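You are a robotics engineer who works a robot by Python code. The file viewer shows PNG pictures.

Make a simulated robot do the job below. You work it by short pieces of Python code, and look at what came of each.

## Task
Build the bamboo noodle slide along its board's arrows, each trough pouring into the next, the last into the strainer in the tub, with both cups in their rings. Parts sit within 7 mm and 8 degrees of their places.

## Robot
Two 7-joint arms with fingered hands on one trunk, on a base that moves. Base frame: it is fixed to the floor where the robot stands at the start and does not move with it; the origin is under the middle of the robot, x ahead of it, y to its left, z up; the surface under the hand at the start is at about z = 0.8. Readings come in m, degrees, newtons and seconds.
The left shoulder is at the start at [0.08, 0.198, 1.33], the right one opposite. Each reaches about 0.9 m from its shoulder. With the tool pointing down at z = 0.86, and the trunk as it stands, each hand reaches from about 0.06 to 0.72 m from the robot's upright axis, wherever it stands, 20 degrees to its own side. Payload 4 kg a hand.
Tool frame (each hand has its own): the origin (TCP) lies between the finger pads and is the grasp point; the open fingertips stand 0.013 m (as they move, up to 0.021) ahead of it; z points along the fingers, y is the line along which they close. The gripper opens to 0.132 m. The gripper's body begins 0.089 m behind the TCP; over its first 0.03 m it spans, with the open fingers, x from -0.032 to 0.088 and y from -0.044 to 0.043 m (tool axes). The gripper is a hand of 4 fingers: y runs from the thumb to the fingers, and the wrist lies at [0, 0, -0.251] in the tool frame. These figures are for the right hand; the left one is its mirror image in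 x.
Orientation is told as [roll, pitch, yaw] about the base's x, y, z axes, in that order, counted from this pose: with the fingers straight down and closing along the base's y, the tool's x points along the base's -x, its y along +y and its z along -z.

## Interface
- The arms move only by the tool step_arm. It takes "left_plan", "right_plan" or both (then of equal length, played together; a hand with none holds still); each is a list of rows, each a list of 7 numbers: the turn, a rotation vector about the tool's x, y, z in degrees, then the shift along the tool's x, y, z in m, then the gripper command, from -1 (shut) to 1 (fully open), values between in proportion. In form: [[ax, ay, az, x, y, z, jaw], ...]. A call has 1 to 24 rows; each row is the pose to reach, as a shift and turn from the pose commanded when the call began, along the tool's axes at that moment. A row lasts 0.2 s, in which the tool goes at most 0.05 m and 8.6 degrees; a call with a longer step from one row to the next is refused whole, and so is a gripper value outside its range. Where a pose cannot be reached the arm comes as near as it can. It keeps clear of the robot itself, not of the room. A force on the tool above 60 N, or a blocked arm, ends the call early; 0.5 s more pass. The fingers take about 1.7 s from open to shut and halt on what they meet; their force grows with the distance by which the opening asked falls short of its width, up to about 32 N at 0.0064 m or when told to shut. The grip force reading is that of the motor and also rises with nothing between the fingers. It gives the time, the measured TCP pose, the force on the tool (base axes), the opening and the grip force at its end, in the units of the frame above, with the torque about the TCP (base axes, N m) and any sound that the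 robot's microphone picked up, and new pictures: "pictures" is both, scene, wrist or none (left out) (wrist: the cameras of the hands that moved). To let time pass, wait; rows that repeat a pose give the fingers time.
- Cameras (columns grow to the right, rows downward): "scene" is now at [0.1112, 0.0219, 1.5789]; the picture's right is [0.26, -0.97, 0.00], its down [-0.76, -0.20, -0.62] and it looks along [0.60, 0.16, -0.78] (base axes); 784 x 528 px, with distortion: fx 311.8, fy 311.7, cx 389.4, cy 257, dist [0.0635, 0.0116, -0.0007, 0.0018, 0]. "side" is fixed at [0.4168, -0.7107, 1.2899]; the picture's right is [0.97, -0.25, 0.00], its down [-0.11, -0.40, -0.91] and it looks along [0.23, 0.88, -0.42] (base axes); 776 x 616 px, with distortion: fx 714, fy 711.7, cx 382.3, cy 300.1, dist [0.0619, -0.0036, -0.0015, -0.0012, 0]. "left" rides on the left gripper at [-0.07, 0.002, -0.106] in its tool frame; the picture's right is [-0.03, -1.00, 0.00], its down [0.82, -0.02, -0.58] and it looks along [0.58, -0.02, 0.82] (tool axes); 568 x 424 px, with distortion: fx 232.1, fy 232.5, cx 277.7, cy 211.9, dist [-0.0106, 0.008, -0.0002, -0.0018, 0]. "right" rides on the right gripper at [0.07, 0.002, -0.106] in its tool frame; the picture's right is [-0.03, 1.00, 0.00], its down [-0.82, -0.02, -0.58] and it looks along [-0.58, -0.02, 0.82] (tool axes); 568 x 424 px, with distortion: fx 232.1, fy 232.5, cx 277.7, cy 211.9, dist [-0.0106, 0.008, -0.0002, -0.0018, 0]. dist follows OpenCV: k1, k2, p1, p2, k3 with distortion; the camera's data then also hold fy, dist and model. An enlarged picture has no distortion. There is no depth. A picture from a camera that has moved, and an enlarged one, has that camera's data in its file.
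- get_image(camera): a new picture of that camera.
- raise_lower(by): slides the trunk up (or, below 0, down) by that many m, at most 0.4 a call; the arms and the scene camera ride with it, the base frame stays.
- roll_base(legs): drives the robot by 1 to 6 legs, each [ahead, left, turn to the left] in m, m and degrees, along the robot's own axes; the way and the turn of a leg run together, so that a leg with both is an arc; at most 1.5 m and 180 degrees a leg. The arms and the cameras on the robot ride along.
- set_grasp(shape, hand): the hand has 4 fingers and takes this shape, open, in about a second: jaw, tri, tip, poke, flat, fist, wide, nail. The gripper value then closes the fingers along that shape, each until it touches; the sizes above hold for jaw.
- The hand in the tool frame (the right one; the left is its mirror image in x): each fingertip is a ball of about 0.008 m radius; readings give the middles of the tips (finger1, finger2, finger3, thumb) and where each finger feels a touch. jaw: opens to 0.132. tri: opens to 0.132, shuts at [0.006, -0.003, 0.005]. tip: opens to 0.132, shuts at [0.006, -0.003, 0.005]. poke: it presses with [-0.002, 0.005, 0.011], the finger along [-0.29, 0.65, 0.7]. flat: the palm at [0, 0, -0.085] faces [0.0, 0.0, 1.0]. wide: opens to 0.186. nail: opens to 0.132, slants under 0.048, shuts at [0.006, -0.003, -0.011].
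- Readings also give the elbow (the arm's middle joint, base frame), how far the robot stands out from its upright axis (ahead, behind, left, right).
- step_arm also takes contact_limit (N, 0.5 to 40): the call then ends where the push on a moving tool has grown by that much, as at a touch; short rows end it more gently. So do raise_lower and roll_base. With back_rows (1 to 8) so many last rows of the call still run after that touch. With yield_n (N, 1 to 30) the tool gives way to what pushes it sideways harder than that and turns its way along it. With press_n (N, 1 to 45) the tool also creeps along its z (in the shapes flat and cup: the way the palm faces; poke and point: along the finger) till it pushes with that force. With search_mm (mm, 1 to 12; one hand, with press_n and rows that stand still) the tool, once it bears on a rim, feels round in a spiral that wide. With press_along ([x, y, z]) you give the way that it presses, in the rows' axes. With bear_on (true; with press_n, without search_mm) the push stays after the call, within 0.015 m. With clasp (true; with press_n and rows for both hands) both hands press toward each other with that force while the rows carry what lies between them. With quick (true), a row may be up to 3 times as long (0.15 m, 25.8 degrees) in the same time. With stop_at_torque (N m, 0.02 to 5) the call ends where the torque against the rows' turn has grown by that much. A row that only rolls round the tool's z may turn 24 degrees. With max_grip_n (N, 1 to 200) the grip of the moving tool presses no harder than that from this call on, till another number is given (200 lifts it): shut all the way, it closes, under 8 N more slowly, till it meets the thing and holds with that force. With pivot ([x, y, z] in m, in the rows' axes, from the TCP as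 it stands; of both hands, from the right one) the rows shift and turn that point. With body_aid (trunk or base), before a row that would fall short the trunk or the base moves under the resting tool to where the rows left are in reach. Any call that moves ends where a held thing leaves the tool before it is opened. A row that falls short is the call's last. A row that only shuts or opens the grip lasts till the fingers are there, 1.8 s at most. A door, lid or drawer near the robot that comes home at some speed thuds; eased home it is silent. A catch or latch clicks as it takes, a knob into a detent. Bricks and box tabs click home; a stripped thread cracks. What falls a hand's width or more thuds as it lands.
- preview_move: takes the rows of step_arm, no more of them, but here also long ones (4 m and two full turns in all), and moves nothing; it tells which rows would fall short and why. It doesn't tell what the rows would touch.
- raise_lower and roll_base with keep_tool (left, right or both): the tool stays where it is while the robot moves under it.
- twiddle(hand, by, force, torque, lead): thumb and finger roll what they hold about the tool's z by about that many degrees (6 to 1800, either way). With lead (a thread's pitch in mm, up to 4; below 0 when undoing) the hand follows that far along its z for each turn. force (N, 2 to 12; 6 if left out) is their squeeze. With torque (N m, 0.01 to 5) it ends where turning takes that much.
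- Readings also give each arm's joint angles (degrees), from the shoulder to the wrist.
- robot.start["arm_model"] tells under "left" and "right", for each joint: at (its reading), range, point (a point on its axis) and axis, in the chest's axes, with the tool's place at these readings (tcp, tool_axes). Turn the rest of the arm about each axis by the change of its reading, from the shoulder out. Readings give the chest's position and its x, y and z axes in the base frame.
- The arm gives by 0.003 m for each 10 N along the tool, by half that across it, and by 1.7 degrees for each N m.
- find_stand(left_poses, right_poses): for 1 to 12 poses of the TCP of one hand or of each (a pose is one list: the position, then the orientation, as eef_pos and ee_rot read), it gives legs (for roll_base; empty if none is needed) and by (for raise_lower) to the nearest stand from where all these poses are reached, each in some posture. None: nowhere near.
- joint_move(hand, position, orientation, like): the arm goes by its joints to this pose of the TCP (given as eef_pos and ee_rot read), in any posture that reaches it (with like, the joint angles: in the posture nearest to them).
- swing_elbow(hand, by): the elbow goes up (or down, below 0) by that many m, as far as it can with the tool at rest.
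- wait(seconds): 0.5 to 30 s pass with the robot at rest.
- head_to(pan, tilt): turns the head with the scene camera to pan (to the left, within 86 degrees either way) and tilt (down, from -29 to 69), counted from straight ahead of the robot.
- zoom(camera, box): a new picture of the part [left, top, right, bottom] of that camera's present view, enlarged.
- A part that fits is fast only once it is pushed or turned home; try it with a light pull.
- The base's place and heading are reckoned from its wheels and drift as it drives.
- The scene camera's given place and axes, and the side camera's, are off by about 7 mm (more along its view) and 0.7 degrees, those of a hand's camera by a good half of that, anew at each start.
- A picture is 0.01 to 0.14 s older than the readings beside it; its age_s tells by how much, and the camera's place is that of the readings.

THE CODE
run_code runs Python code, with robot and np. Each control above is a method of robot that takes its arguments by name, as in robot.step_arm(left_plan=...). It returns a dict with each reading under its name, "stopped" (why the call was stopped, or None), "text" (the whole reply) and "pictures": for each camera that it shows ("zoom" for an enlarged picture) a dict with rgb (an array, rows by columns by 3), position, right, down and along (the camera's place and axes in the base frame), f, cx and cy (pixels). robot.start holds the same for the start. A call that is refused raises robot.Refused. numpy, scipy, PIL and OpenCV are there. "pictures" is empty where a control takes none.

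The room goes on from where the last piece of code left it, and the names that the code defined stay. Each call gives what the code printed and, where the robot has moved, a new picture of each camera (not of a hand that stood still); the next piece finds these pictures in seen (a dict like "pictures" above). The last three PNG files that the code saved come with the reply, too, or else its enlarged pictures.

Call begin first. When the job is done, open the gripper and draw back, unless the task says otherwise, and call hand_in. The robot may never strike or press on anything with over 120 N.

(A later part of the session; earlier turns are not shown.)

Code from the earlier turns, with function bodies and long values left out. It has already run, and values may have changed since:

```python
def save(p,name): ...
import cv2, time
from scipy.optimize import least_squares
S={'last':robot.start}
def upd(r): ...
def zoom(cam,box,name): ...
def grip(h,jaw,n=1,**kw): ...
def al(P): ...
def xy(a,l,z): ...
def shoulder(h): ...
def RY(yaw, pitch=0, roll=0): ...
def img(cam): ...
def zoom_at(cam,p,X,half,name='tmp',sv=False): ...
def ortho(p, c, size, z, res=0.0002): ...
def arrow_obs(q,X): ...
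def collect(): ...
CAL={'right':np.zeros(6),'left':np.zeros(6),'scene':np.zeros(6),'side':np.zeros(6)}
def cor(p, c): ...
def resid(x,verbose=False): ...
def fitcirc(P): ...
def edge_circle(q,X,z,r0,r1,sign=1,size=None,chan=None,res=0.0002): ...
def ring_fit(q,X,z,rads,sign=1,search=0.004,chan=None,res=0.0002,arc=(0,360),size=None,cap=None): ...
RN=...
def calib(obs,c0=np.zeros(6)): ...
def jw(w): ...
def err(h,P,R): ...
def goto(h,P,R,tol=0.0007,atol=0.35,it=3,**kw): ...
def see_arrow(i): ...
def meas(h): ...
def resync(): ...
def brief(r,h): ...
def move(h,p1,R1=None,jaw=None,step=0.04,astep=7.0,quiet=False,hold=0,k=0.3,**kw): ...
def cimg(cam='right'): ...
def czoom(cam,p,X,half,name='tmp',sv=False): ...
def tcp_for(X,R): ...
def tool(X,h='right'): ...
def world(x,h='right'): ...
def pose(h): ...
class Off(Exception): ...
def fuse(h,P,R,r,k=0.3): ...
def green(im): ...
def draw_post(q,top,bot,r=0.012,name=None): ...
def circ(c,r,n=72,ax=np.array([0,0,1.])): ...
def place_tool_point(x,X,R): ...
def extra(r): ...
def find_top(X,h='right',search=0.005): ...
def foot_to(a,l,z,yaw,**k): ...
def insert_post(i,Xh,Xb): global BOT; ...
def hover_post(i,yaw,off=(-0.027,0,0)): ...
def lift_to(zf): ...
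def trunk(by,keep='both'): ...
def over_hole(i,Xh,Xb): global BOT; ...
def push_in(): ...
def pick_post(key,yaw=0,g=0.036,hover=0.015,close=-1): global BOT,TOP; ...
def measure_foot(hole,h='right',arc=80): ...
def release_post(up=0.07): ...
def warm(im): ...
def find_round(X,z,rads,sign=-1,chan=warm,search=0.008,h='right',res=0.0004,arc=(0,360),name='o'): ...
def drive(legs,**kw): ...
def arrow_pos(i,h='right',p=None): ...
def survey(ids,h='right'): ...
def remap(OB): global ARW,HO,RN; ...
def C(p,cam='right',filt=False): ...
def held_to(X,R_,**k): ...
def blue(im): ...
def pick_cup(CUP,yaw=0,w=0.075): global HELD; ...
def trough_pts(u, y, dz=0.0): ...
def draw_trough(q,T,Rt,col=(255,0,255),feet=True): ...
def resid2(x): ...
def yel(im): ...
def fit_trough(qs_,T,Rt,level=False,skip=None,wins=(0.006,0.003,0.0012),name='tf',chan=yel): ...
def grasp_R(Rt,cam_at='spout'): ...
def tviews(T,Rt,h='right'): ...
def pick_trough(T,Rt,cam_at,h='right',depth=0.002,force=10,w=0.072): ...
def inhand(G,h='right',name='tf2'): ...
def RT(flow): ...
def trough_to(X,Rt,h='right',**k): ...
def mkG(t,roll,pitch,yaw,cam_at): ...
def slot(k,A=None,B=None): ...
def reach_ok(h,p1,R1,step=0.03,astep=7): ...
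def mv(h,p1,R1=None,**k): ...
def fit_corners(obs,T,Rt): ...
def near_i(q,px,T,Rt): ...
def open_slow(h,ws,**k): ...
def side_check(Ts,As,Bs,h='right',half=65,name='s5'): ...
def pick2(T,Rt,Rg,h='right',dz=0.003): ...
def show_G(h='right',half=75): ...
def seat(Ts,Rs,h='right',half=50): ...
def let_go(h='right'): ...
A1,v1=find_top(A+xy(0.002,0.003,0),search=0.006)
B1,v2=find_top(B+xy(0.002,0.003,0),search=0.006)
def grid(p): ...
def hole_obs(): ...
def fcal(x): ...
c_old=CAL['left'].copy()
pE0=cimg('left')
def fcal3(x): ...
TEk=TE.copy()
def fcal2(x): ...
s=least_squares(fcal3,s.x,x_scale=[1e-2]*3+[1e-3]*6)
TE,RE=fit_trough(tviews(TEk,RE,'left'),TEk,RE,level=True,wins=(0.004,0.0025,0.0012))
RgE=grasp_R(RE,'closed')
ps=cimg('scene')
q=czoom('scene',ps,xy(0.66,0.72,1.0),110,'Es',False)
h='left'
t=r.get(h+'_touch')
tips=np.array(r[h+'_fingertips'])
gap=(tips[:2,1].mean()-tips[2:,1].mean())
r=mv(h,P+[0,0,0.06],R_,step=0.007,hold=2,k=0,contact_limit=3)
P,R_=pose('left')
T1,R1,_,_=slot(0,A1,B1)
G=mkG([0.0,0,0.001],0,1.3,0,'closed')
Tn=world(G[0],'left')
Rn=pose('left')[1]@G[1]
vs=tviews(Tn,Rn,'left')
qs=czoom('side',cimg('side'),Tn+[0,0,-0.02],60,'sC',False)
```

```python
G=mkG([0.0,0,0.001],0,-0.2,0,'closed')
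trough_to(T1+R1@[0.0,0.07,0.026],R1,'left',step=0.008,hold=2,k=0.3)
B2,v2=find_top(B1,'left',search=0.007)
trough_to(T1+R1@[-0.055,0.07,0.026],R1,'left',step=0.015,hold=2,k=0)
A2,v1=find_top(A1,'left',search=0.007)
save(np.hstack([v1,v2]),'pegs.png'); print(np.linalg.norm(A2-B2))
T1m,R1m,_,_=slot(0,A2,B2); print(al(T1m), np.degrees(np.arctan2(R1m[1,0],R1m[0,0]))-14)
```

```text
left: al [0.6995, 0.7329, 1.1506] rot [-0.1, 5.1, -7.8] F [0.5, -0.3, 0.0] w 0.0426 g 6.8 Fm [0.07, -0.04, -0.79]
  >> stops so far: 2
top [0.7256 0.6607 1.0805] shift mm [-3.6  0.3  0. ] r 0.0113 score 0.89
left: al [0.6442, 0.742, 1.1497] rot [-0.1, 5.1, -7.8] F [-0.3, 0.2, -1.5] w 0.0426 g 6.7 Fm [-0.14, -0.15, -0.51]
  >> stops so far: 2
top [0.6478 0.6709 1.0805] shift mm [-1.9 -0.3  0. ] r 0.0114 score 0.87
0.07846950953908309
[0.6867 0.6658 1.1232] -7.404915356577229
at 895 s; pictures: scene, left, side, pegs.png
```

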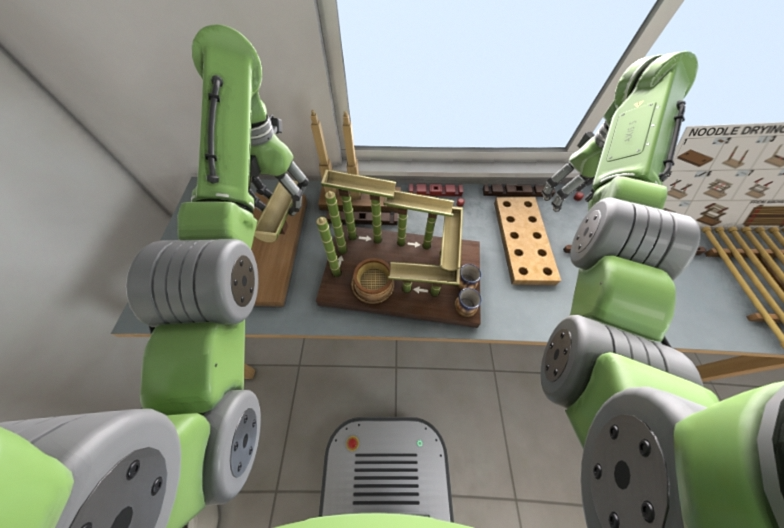

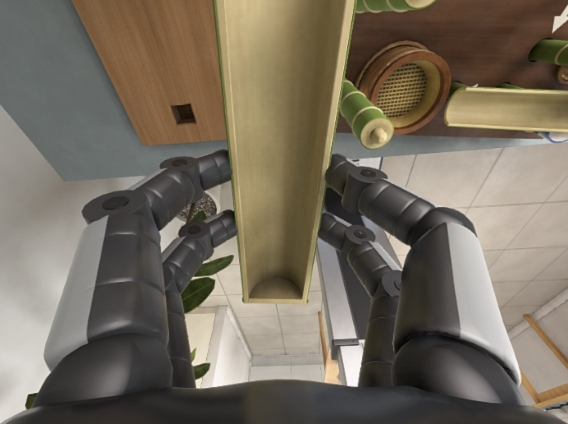

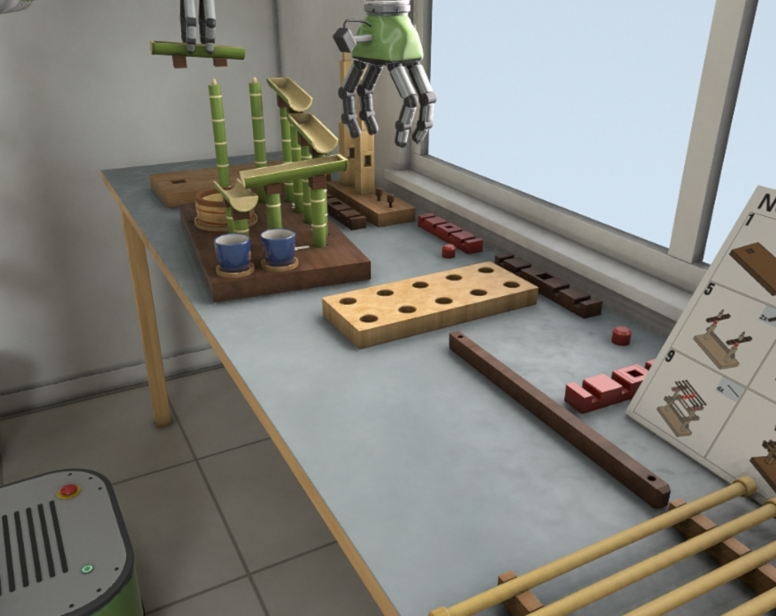

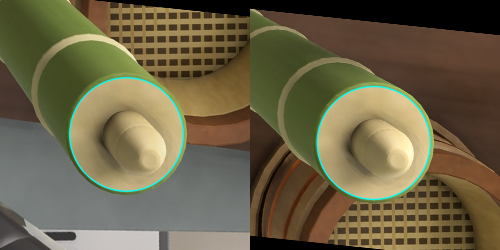

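```python
T1,R1=T1m,RT(-7.5)
trough_to(T1+[0,0,0.027],R1,'left',step=0.012,k=0,hold=1)
trough_to(T1+[0,0,0.018],R1,'left',step=0.004,k=0,contact_limit=3)
q=side_check(T1,A2,B2,'left',half=55)
ps=cimg('scene'); q=czoom('scene',ps,T1+[0,0,-0.04],66,'Es',False); save(q['rgb'],'Es.png')
```

```text
left: al [0.6852, 0.6668, 1.1513] rot [0.0, 5.2, -7.8] F [-0.4, 0.2, 0.3] w 0.0426 g 7.2
  >> stops so far: 2
left: al [0.6873, 0.6655, 1.1426] rot [-0.2, 5.1, -7.8] F [-0.1, -0.3, -0.8] w 0.0426 g 7.0
  >> stops so far: 2
at 898 s; pictures: scene, left, side, s5.png, s5raw.png, Es.png
```

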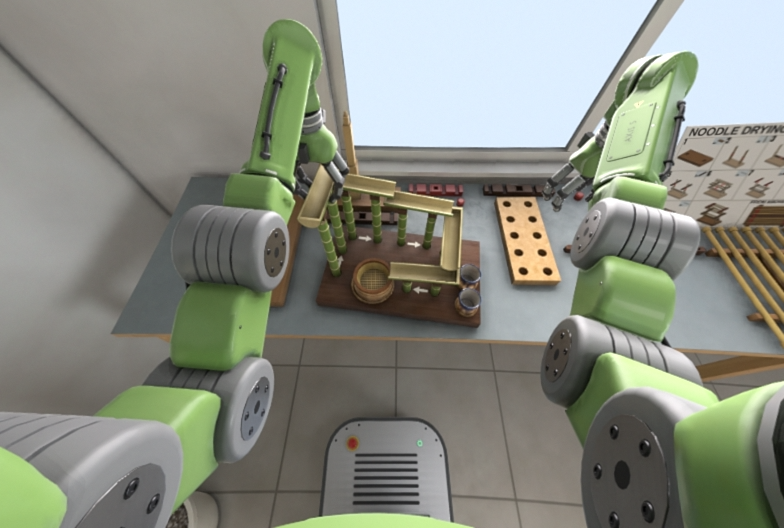

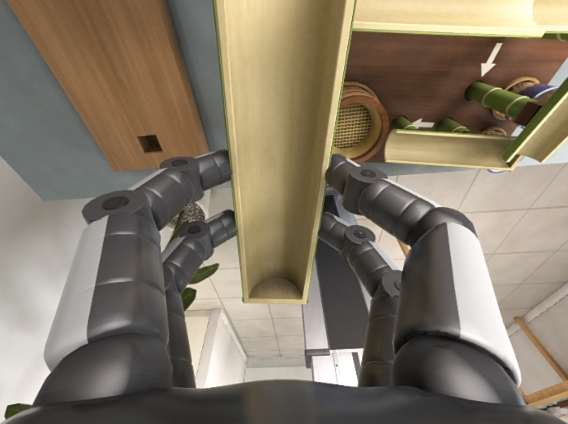

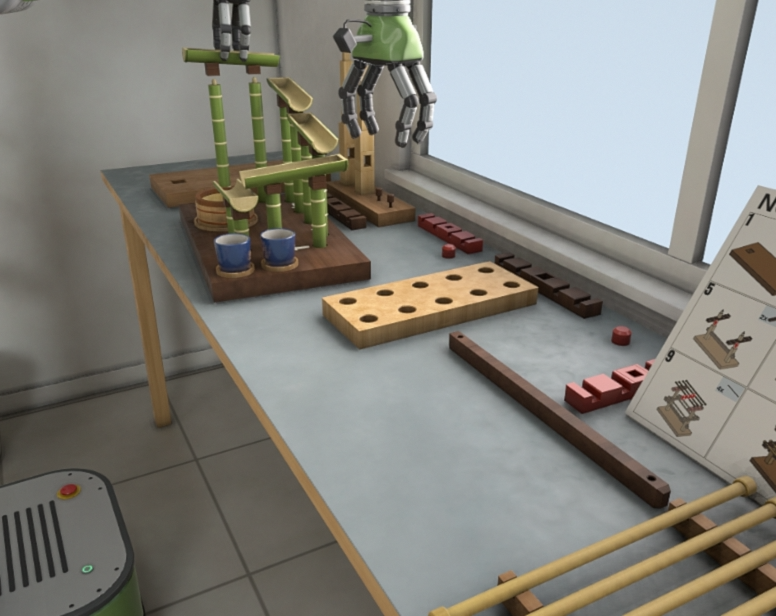

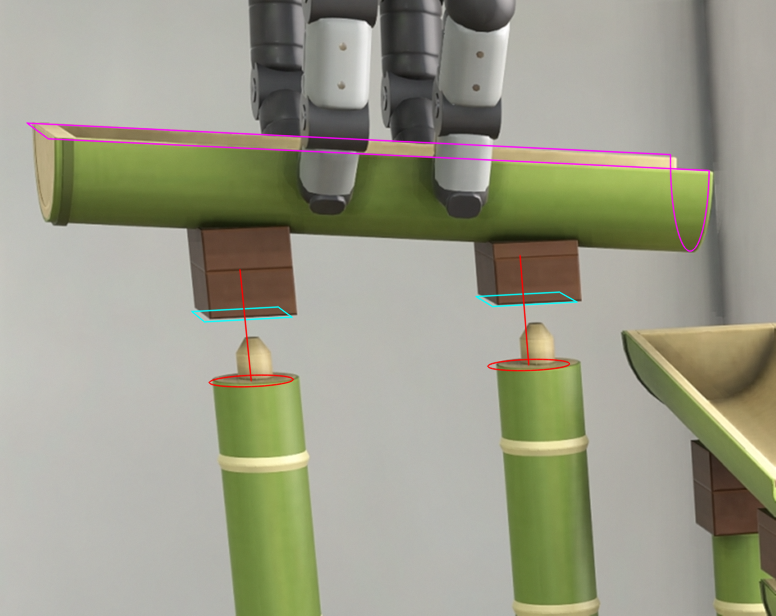

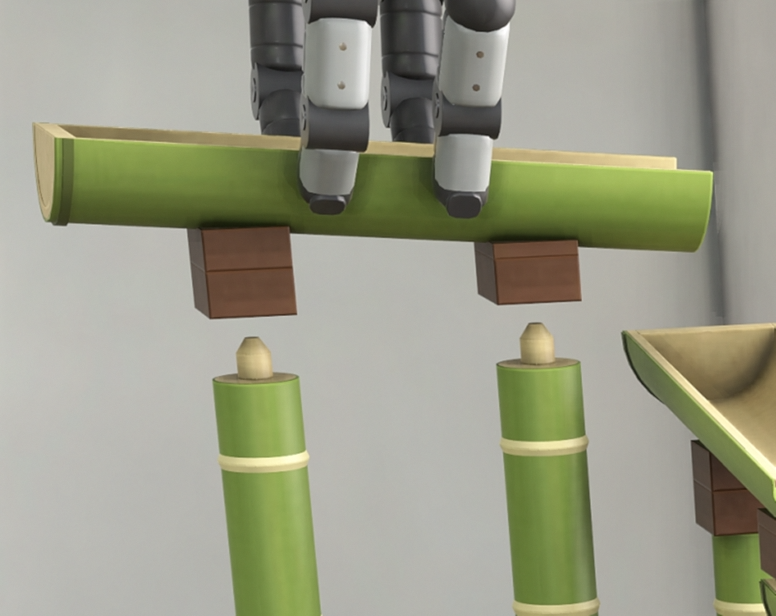

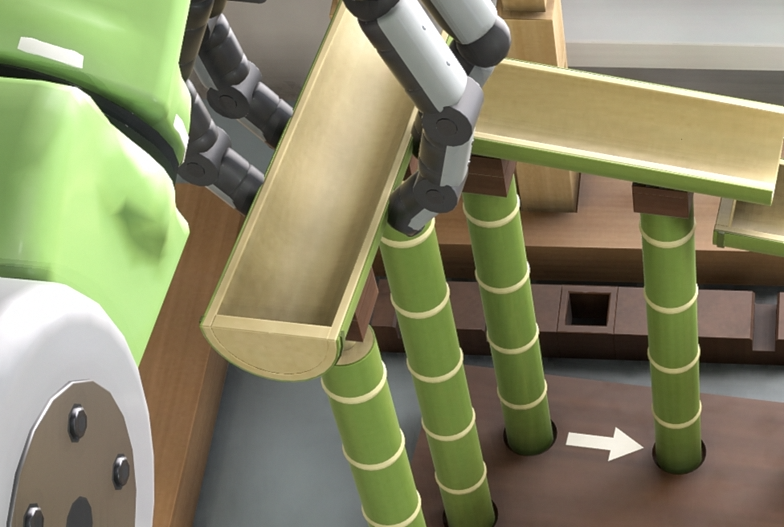

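```python
T1=T1+R1@[0.0012,0,0]
trough_to(T1+[0,0,0.016],R1,'left',step=0.002,k=0,contact_limit=3)
seat(T1,R1,'left',half=55)
```

```text
left: al [0.6878, 0.6642, 1.14] rot [-0.1, 5.1, -7.8] F [-0.3, -0.3, -0.3] w 0.0426 g 7.2
  >> stops so far: 2
left: al [0.6864, 0.6658, 1.1282] rot [-0.1, 5.1, -7.8] F [0.5, 0.1, -0.3] w 0.0426 g 7.1
  >> stops so far: 2
left: al [0.6883, 0.6644, 1.1235] rot [-0.1, 5.1, -7.8] F [0.0, -0.2, 0.0] w 0.0423 g 7.3 STOPPED: stopped in row 6 (left hand): the force on the tool changed by as much as was asked; the commanded pose now lies on the row's line, as far along as the tool got
  >> stops so far: 2
left mm [ 0.6 -1.1 -0.7] [[-0.0181, 0.023, 0.0031], [0.0178, 0.023, 0.0045], [0.0184, -0.0229, 0.0046], [-0.0183, -0.0226, 0.0029]]
at 903 s; pictures: scene, left, side, s5b.png
```

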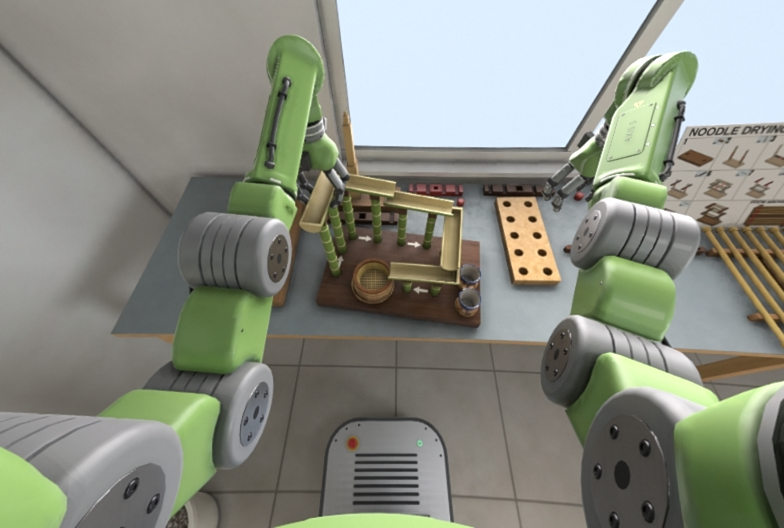

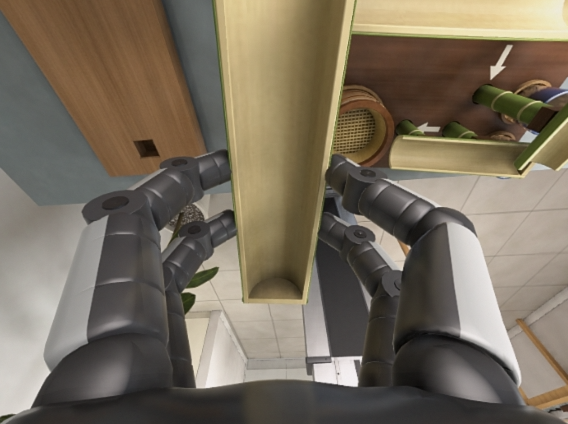

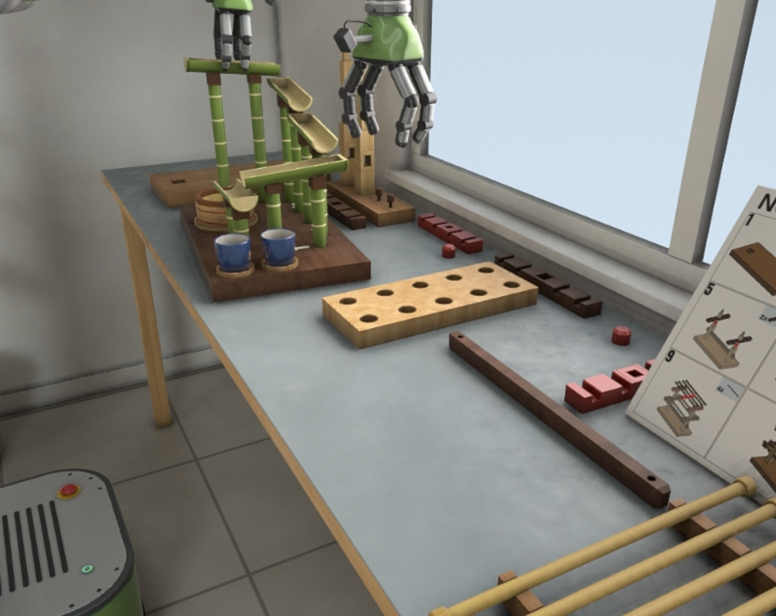

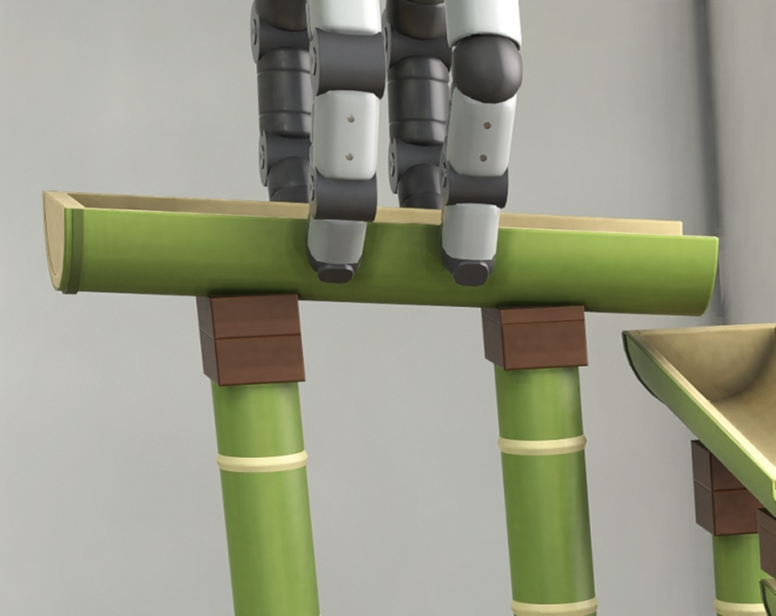

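```python
let_go('left')
P,R_=pose('left'); print(reach_ok('left',P+[0,0,0.012],R_))
mv('left',P+[0,0,0.012],R_,step=0.006,contact_limit=3)
q=czoom('side',cimg('side'),T1+[0,0,-0.01],55,'s5',False); save(q['rgb'],'s5b.png')
```

```text
left: al [0.6882, 0.6644, 1.1235] rot [-0.1, 5.1, -7.8] F [0.1, -0.2, 0.5] w 0.0668 g 0.0 Fm [0.12, 0.12, 0.05]
  tips [[-0.0177, 0.0419, 0.0048], [0.0183, 0.042, 0.0047], [0.0183, -0.0423, 0.0059], [-0.0182, -0.0408, 0.0046]]
  >> stops so far: 2
left: al [0.6877, 0.666, 1.1536] rot [-0.1, 5.1, -7.8] F [-0.2, 0.5, 0.3] w 0.0668 g 0.0
  >> stops so far: 2
(True, 'every row is in reach')
left: al [0.687, 0.6659, 1.1654] rot [-0.1, 5.1, -7.8] F [-0.3, -0.6, -1.1] w 0.0668 g 0.1
  >> stops so far: 2
at 907 s; pictures: scene, left, side, s5b.png
```

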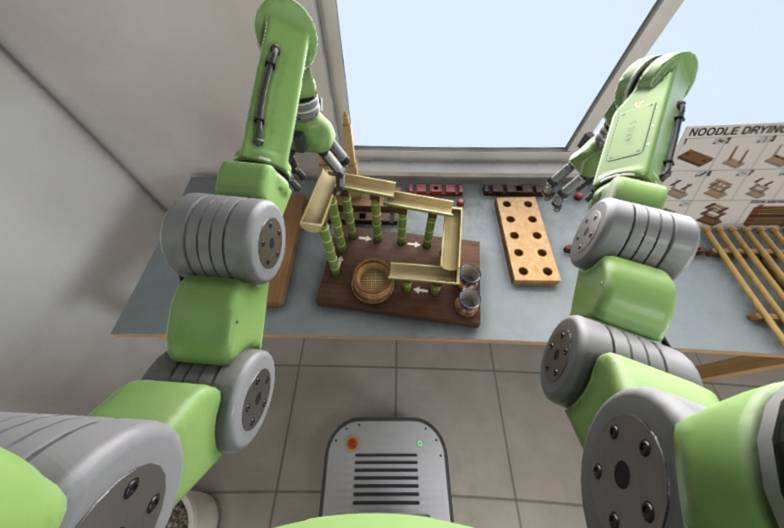

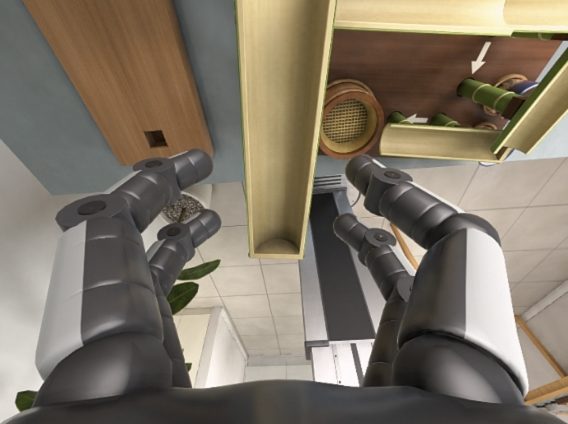

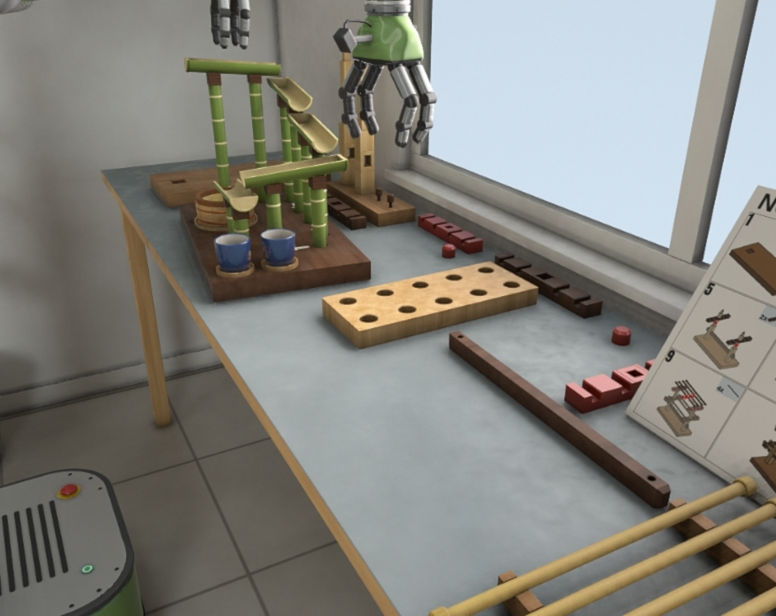

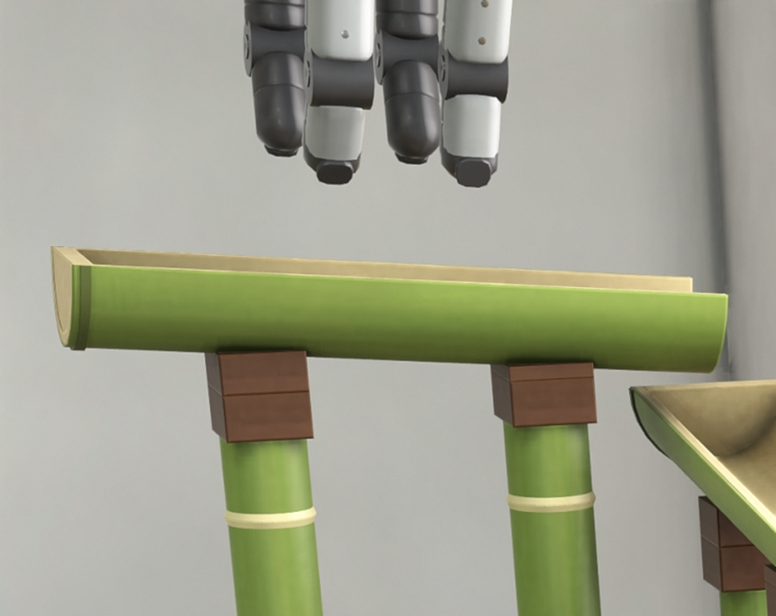

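```python
P,R_=pose('left')
mv('left',xy(0.69,0.85,1.165),R_,step=0.025)
mv('left',xy(0.62,0.93,1.08),RY(10),step=0.03,jaw=1)
mv('right',xy(0.70,0.02,1.06),RY(10),step=0.03,jaw=1,hold=3)
ps=cimg('scene'); q=czoom('scene',ps,xy(0.67,0.50,0.96),115,'F1',False); save(q['rgb'],'F1.png')
p=cimg('side'); q=czoom('side',p,xy(0.68,0.46,0.975),165,'F2',False); save(q['rgb'],'F2.png')
q=czoom('scene',ps,xy(0.60,0.43,0.87),72,'F3',False); save(q['rgb'],'F3.png')
```

```text
left: al [0.687, 0.8498, 1.165] rot [-0.1, 5.1, -7.8] F [0.2, 0.6, 0.1] w 0.0668 g 0.0
  >> stops so far: 2
left: al [0.6195, 0.9307, 1.0804] rot [0.2, 0.2, 10.1] F [-0.8, 0.5, -0.1] w 0.1307 g 0.1
  >> stops so far: 2
right: al [0.701, 0.0214, 1.0613] rot [0.2, 0.3, 10.2] F [-0.5, 0.2, 1.1] w 0.1308 g 0.1 Fm [0.17, -0.33, -0.17]
  >> stops so far: 2
at 913 s; pictures: scene, right, left, side, F1.png, F2.png, F3.png
```

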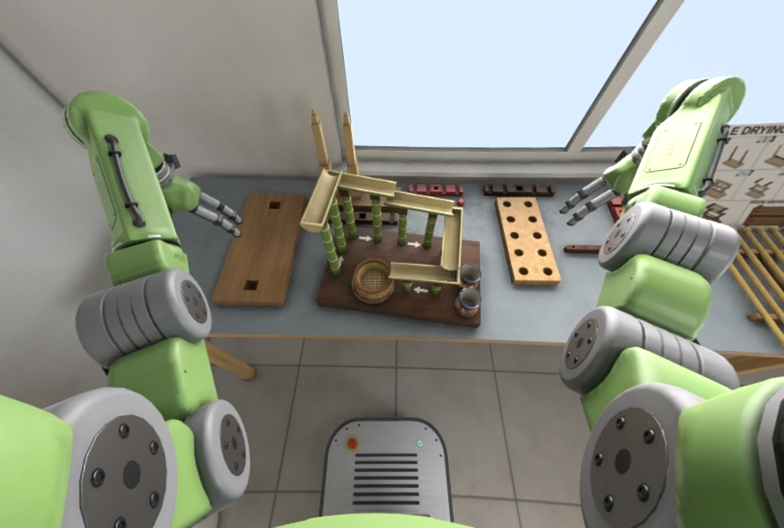

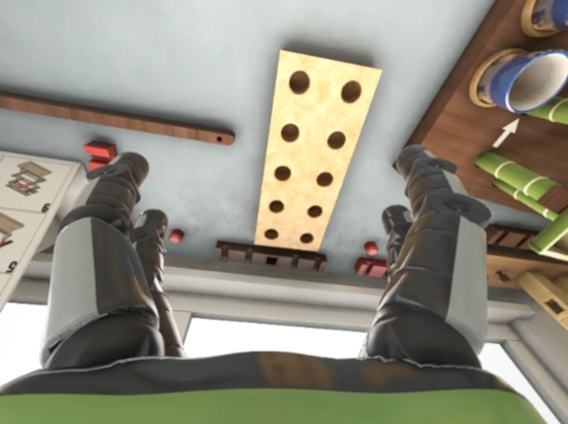

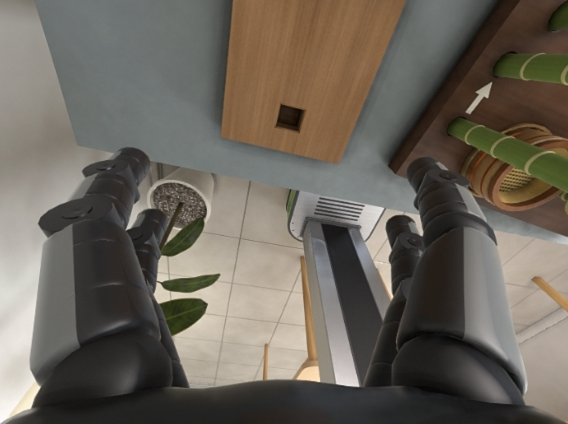

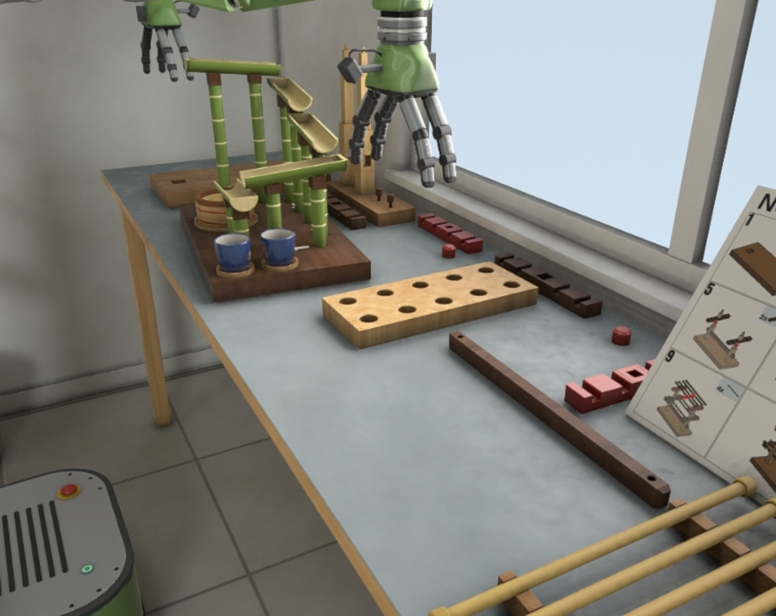

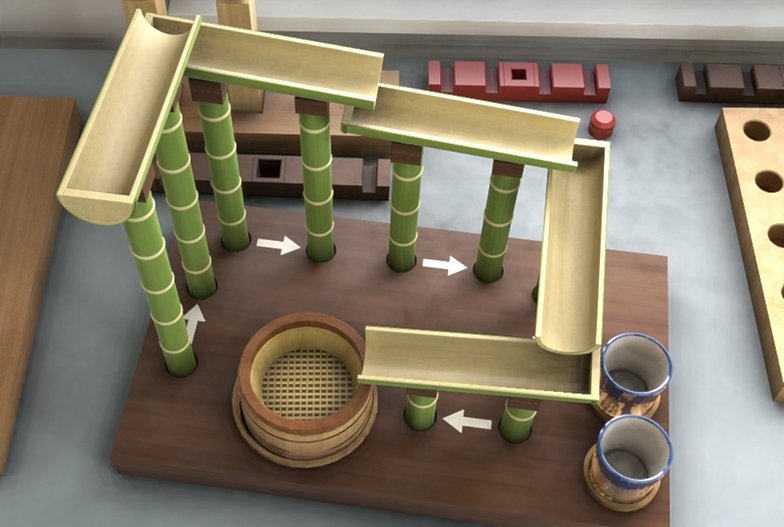

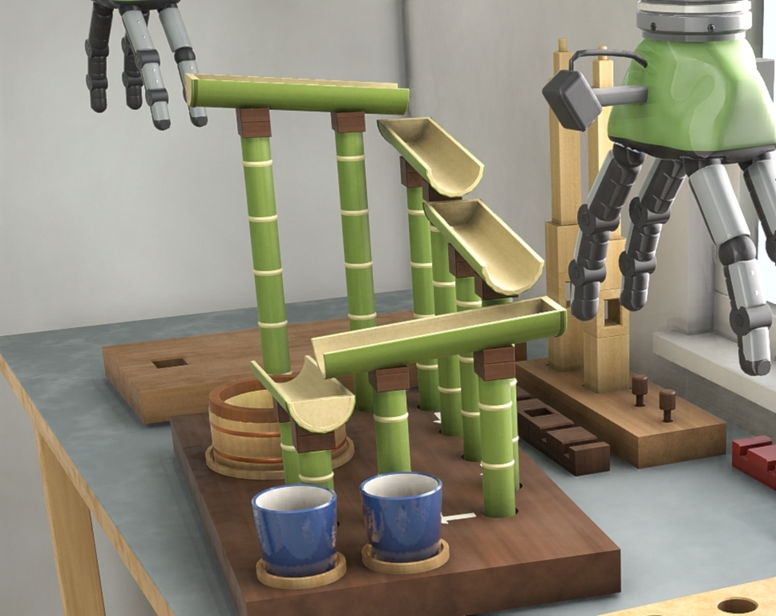

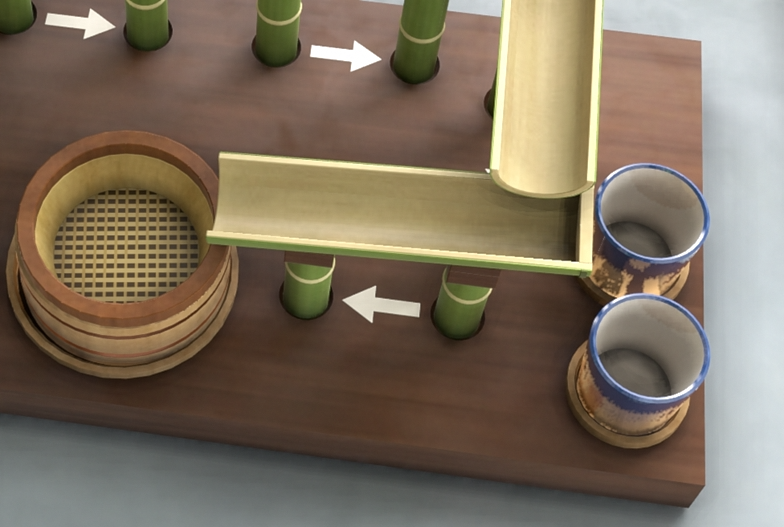

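```python
a=cimg('side'); qa=czoom('side',a,xy(0.68,0.46,0.975),165,'F2',False)
r=upd(robot.wait(seconds=10))
b=cimg('side'); qb=czoom('side',b,xy(0.68,0.46,0.975),165,'F2',False)
ga,gb=[cv2.cvtColor(q['rgb'],cv2.COLOR_RGB2GRAY) for q in (qa,qb)]
pts=cv2.goodFeaturesToTrack(ga[60:600,170:560],200,0.03,8)+np.float32([170,60])
p2,st,_=cv2.calcOpticalFlowPyrLK(ga,gb,pts,None); d=np.linalg.norm((p2-pts)[st[:,0]==1],axis=2); print('drift px median/95%',np.median(d).round(2),np.percentile(d,95).round(2))
vis=qb['rgb'].copy()
for k in range(5):
    Tk,Rk,_,_=slot(k); vis=draw_trough(dict(qb,rgb=vis),Tk,Rk,feet=False)
save(vis,'chk.png')
s0=robot.start['pictures']['side']['rgb']
save(np.hstack([s0,b['rgb']]),'cmp.png')
print(al(RN[0]),al(RN[1]),al(RN[2]))
```

```text
drift px median/95% 0.01 0.1
[0.611  0.5599 0.8353] [0.6229 0.291  0.8353] [0.5487 0.3004 0.8353]
at 923 s; pictures: scene, side, chk.png, cmp.png
```

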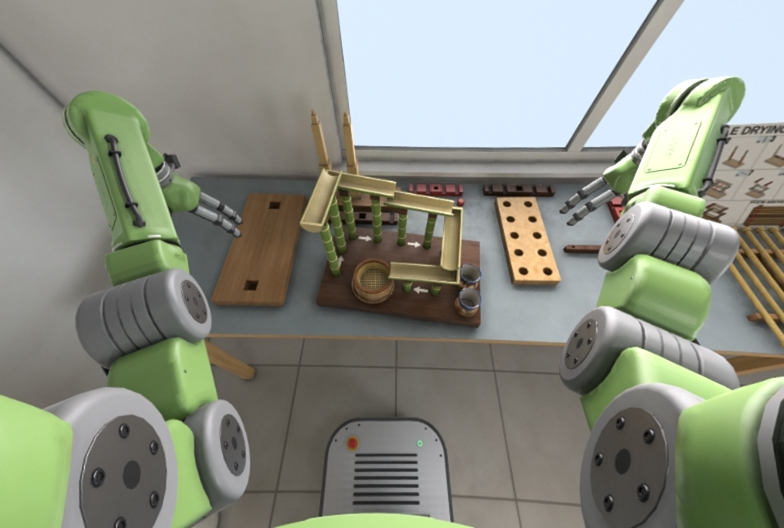

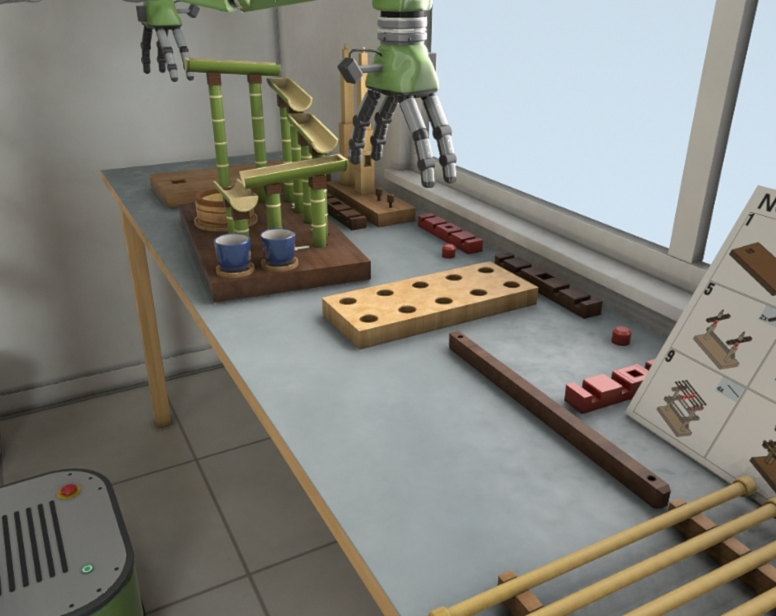

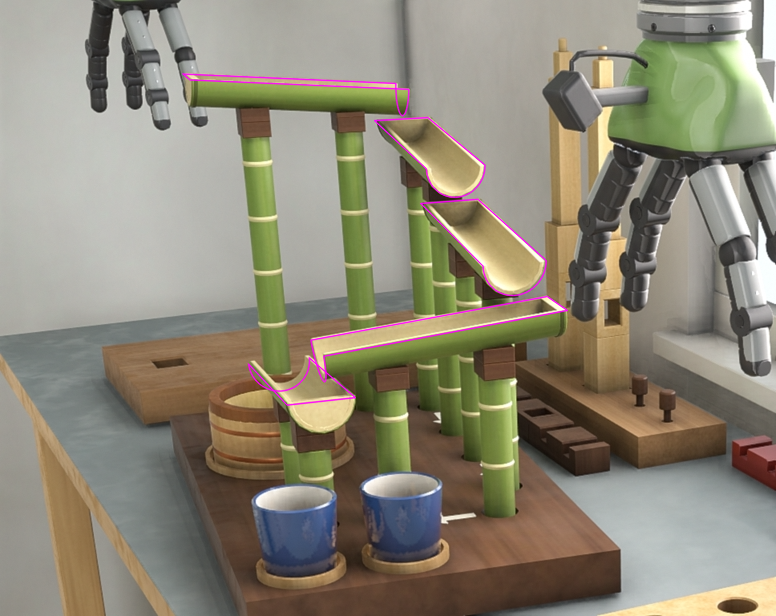

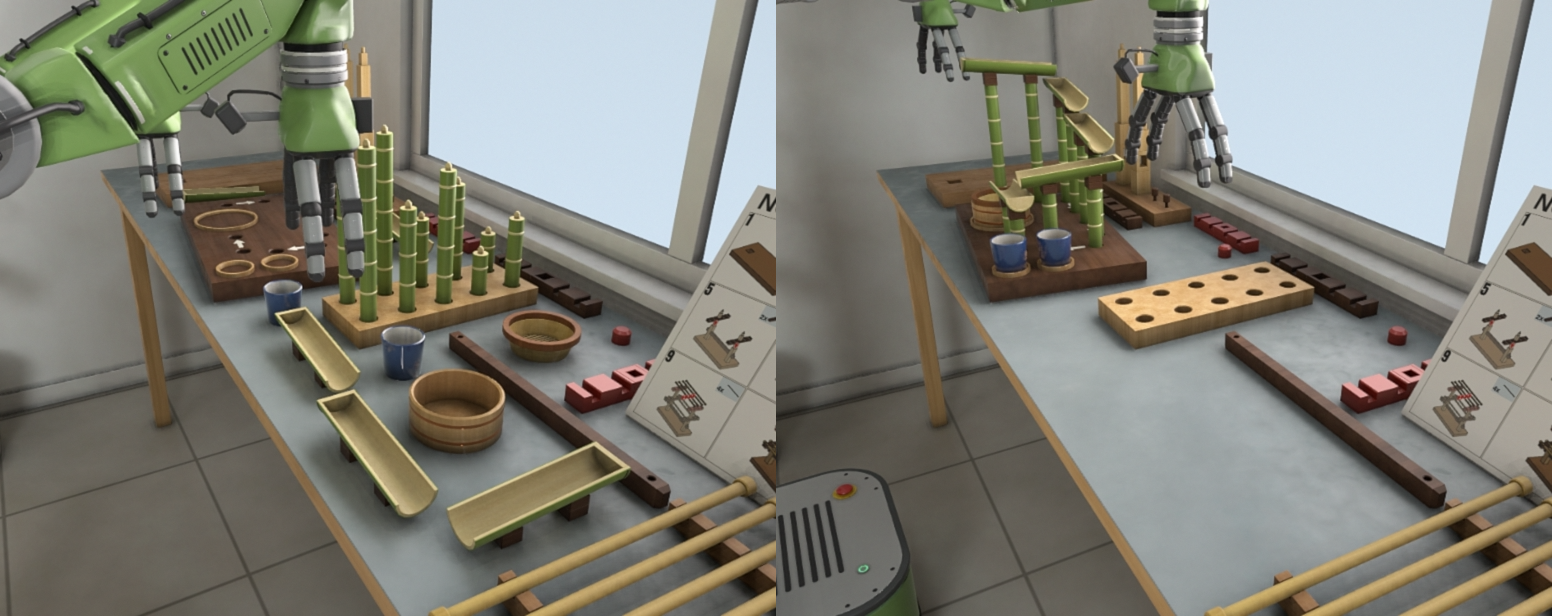

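Request:
hand_in()

```text
Handed in.
```

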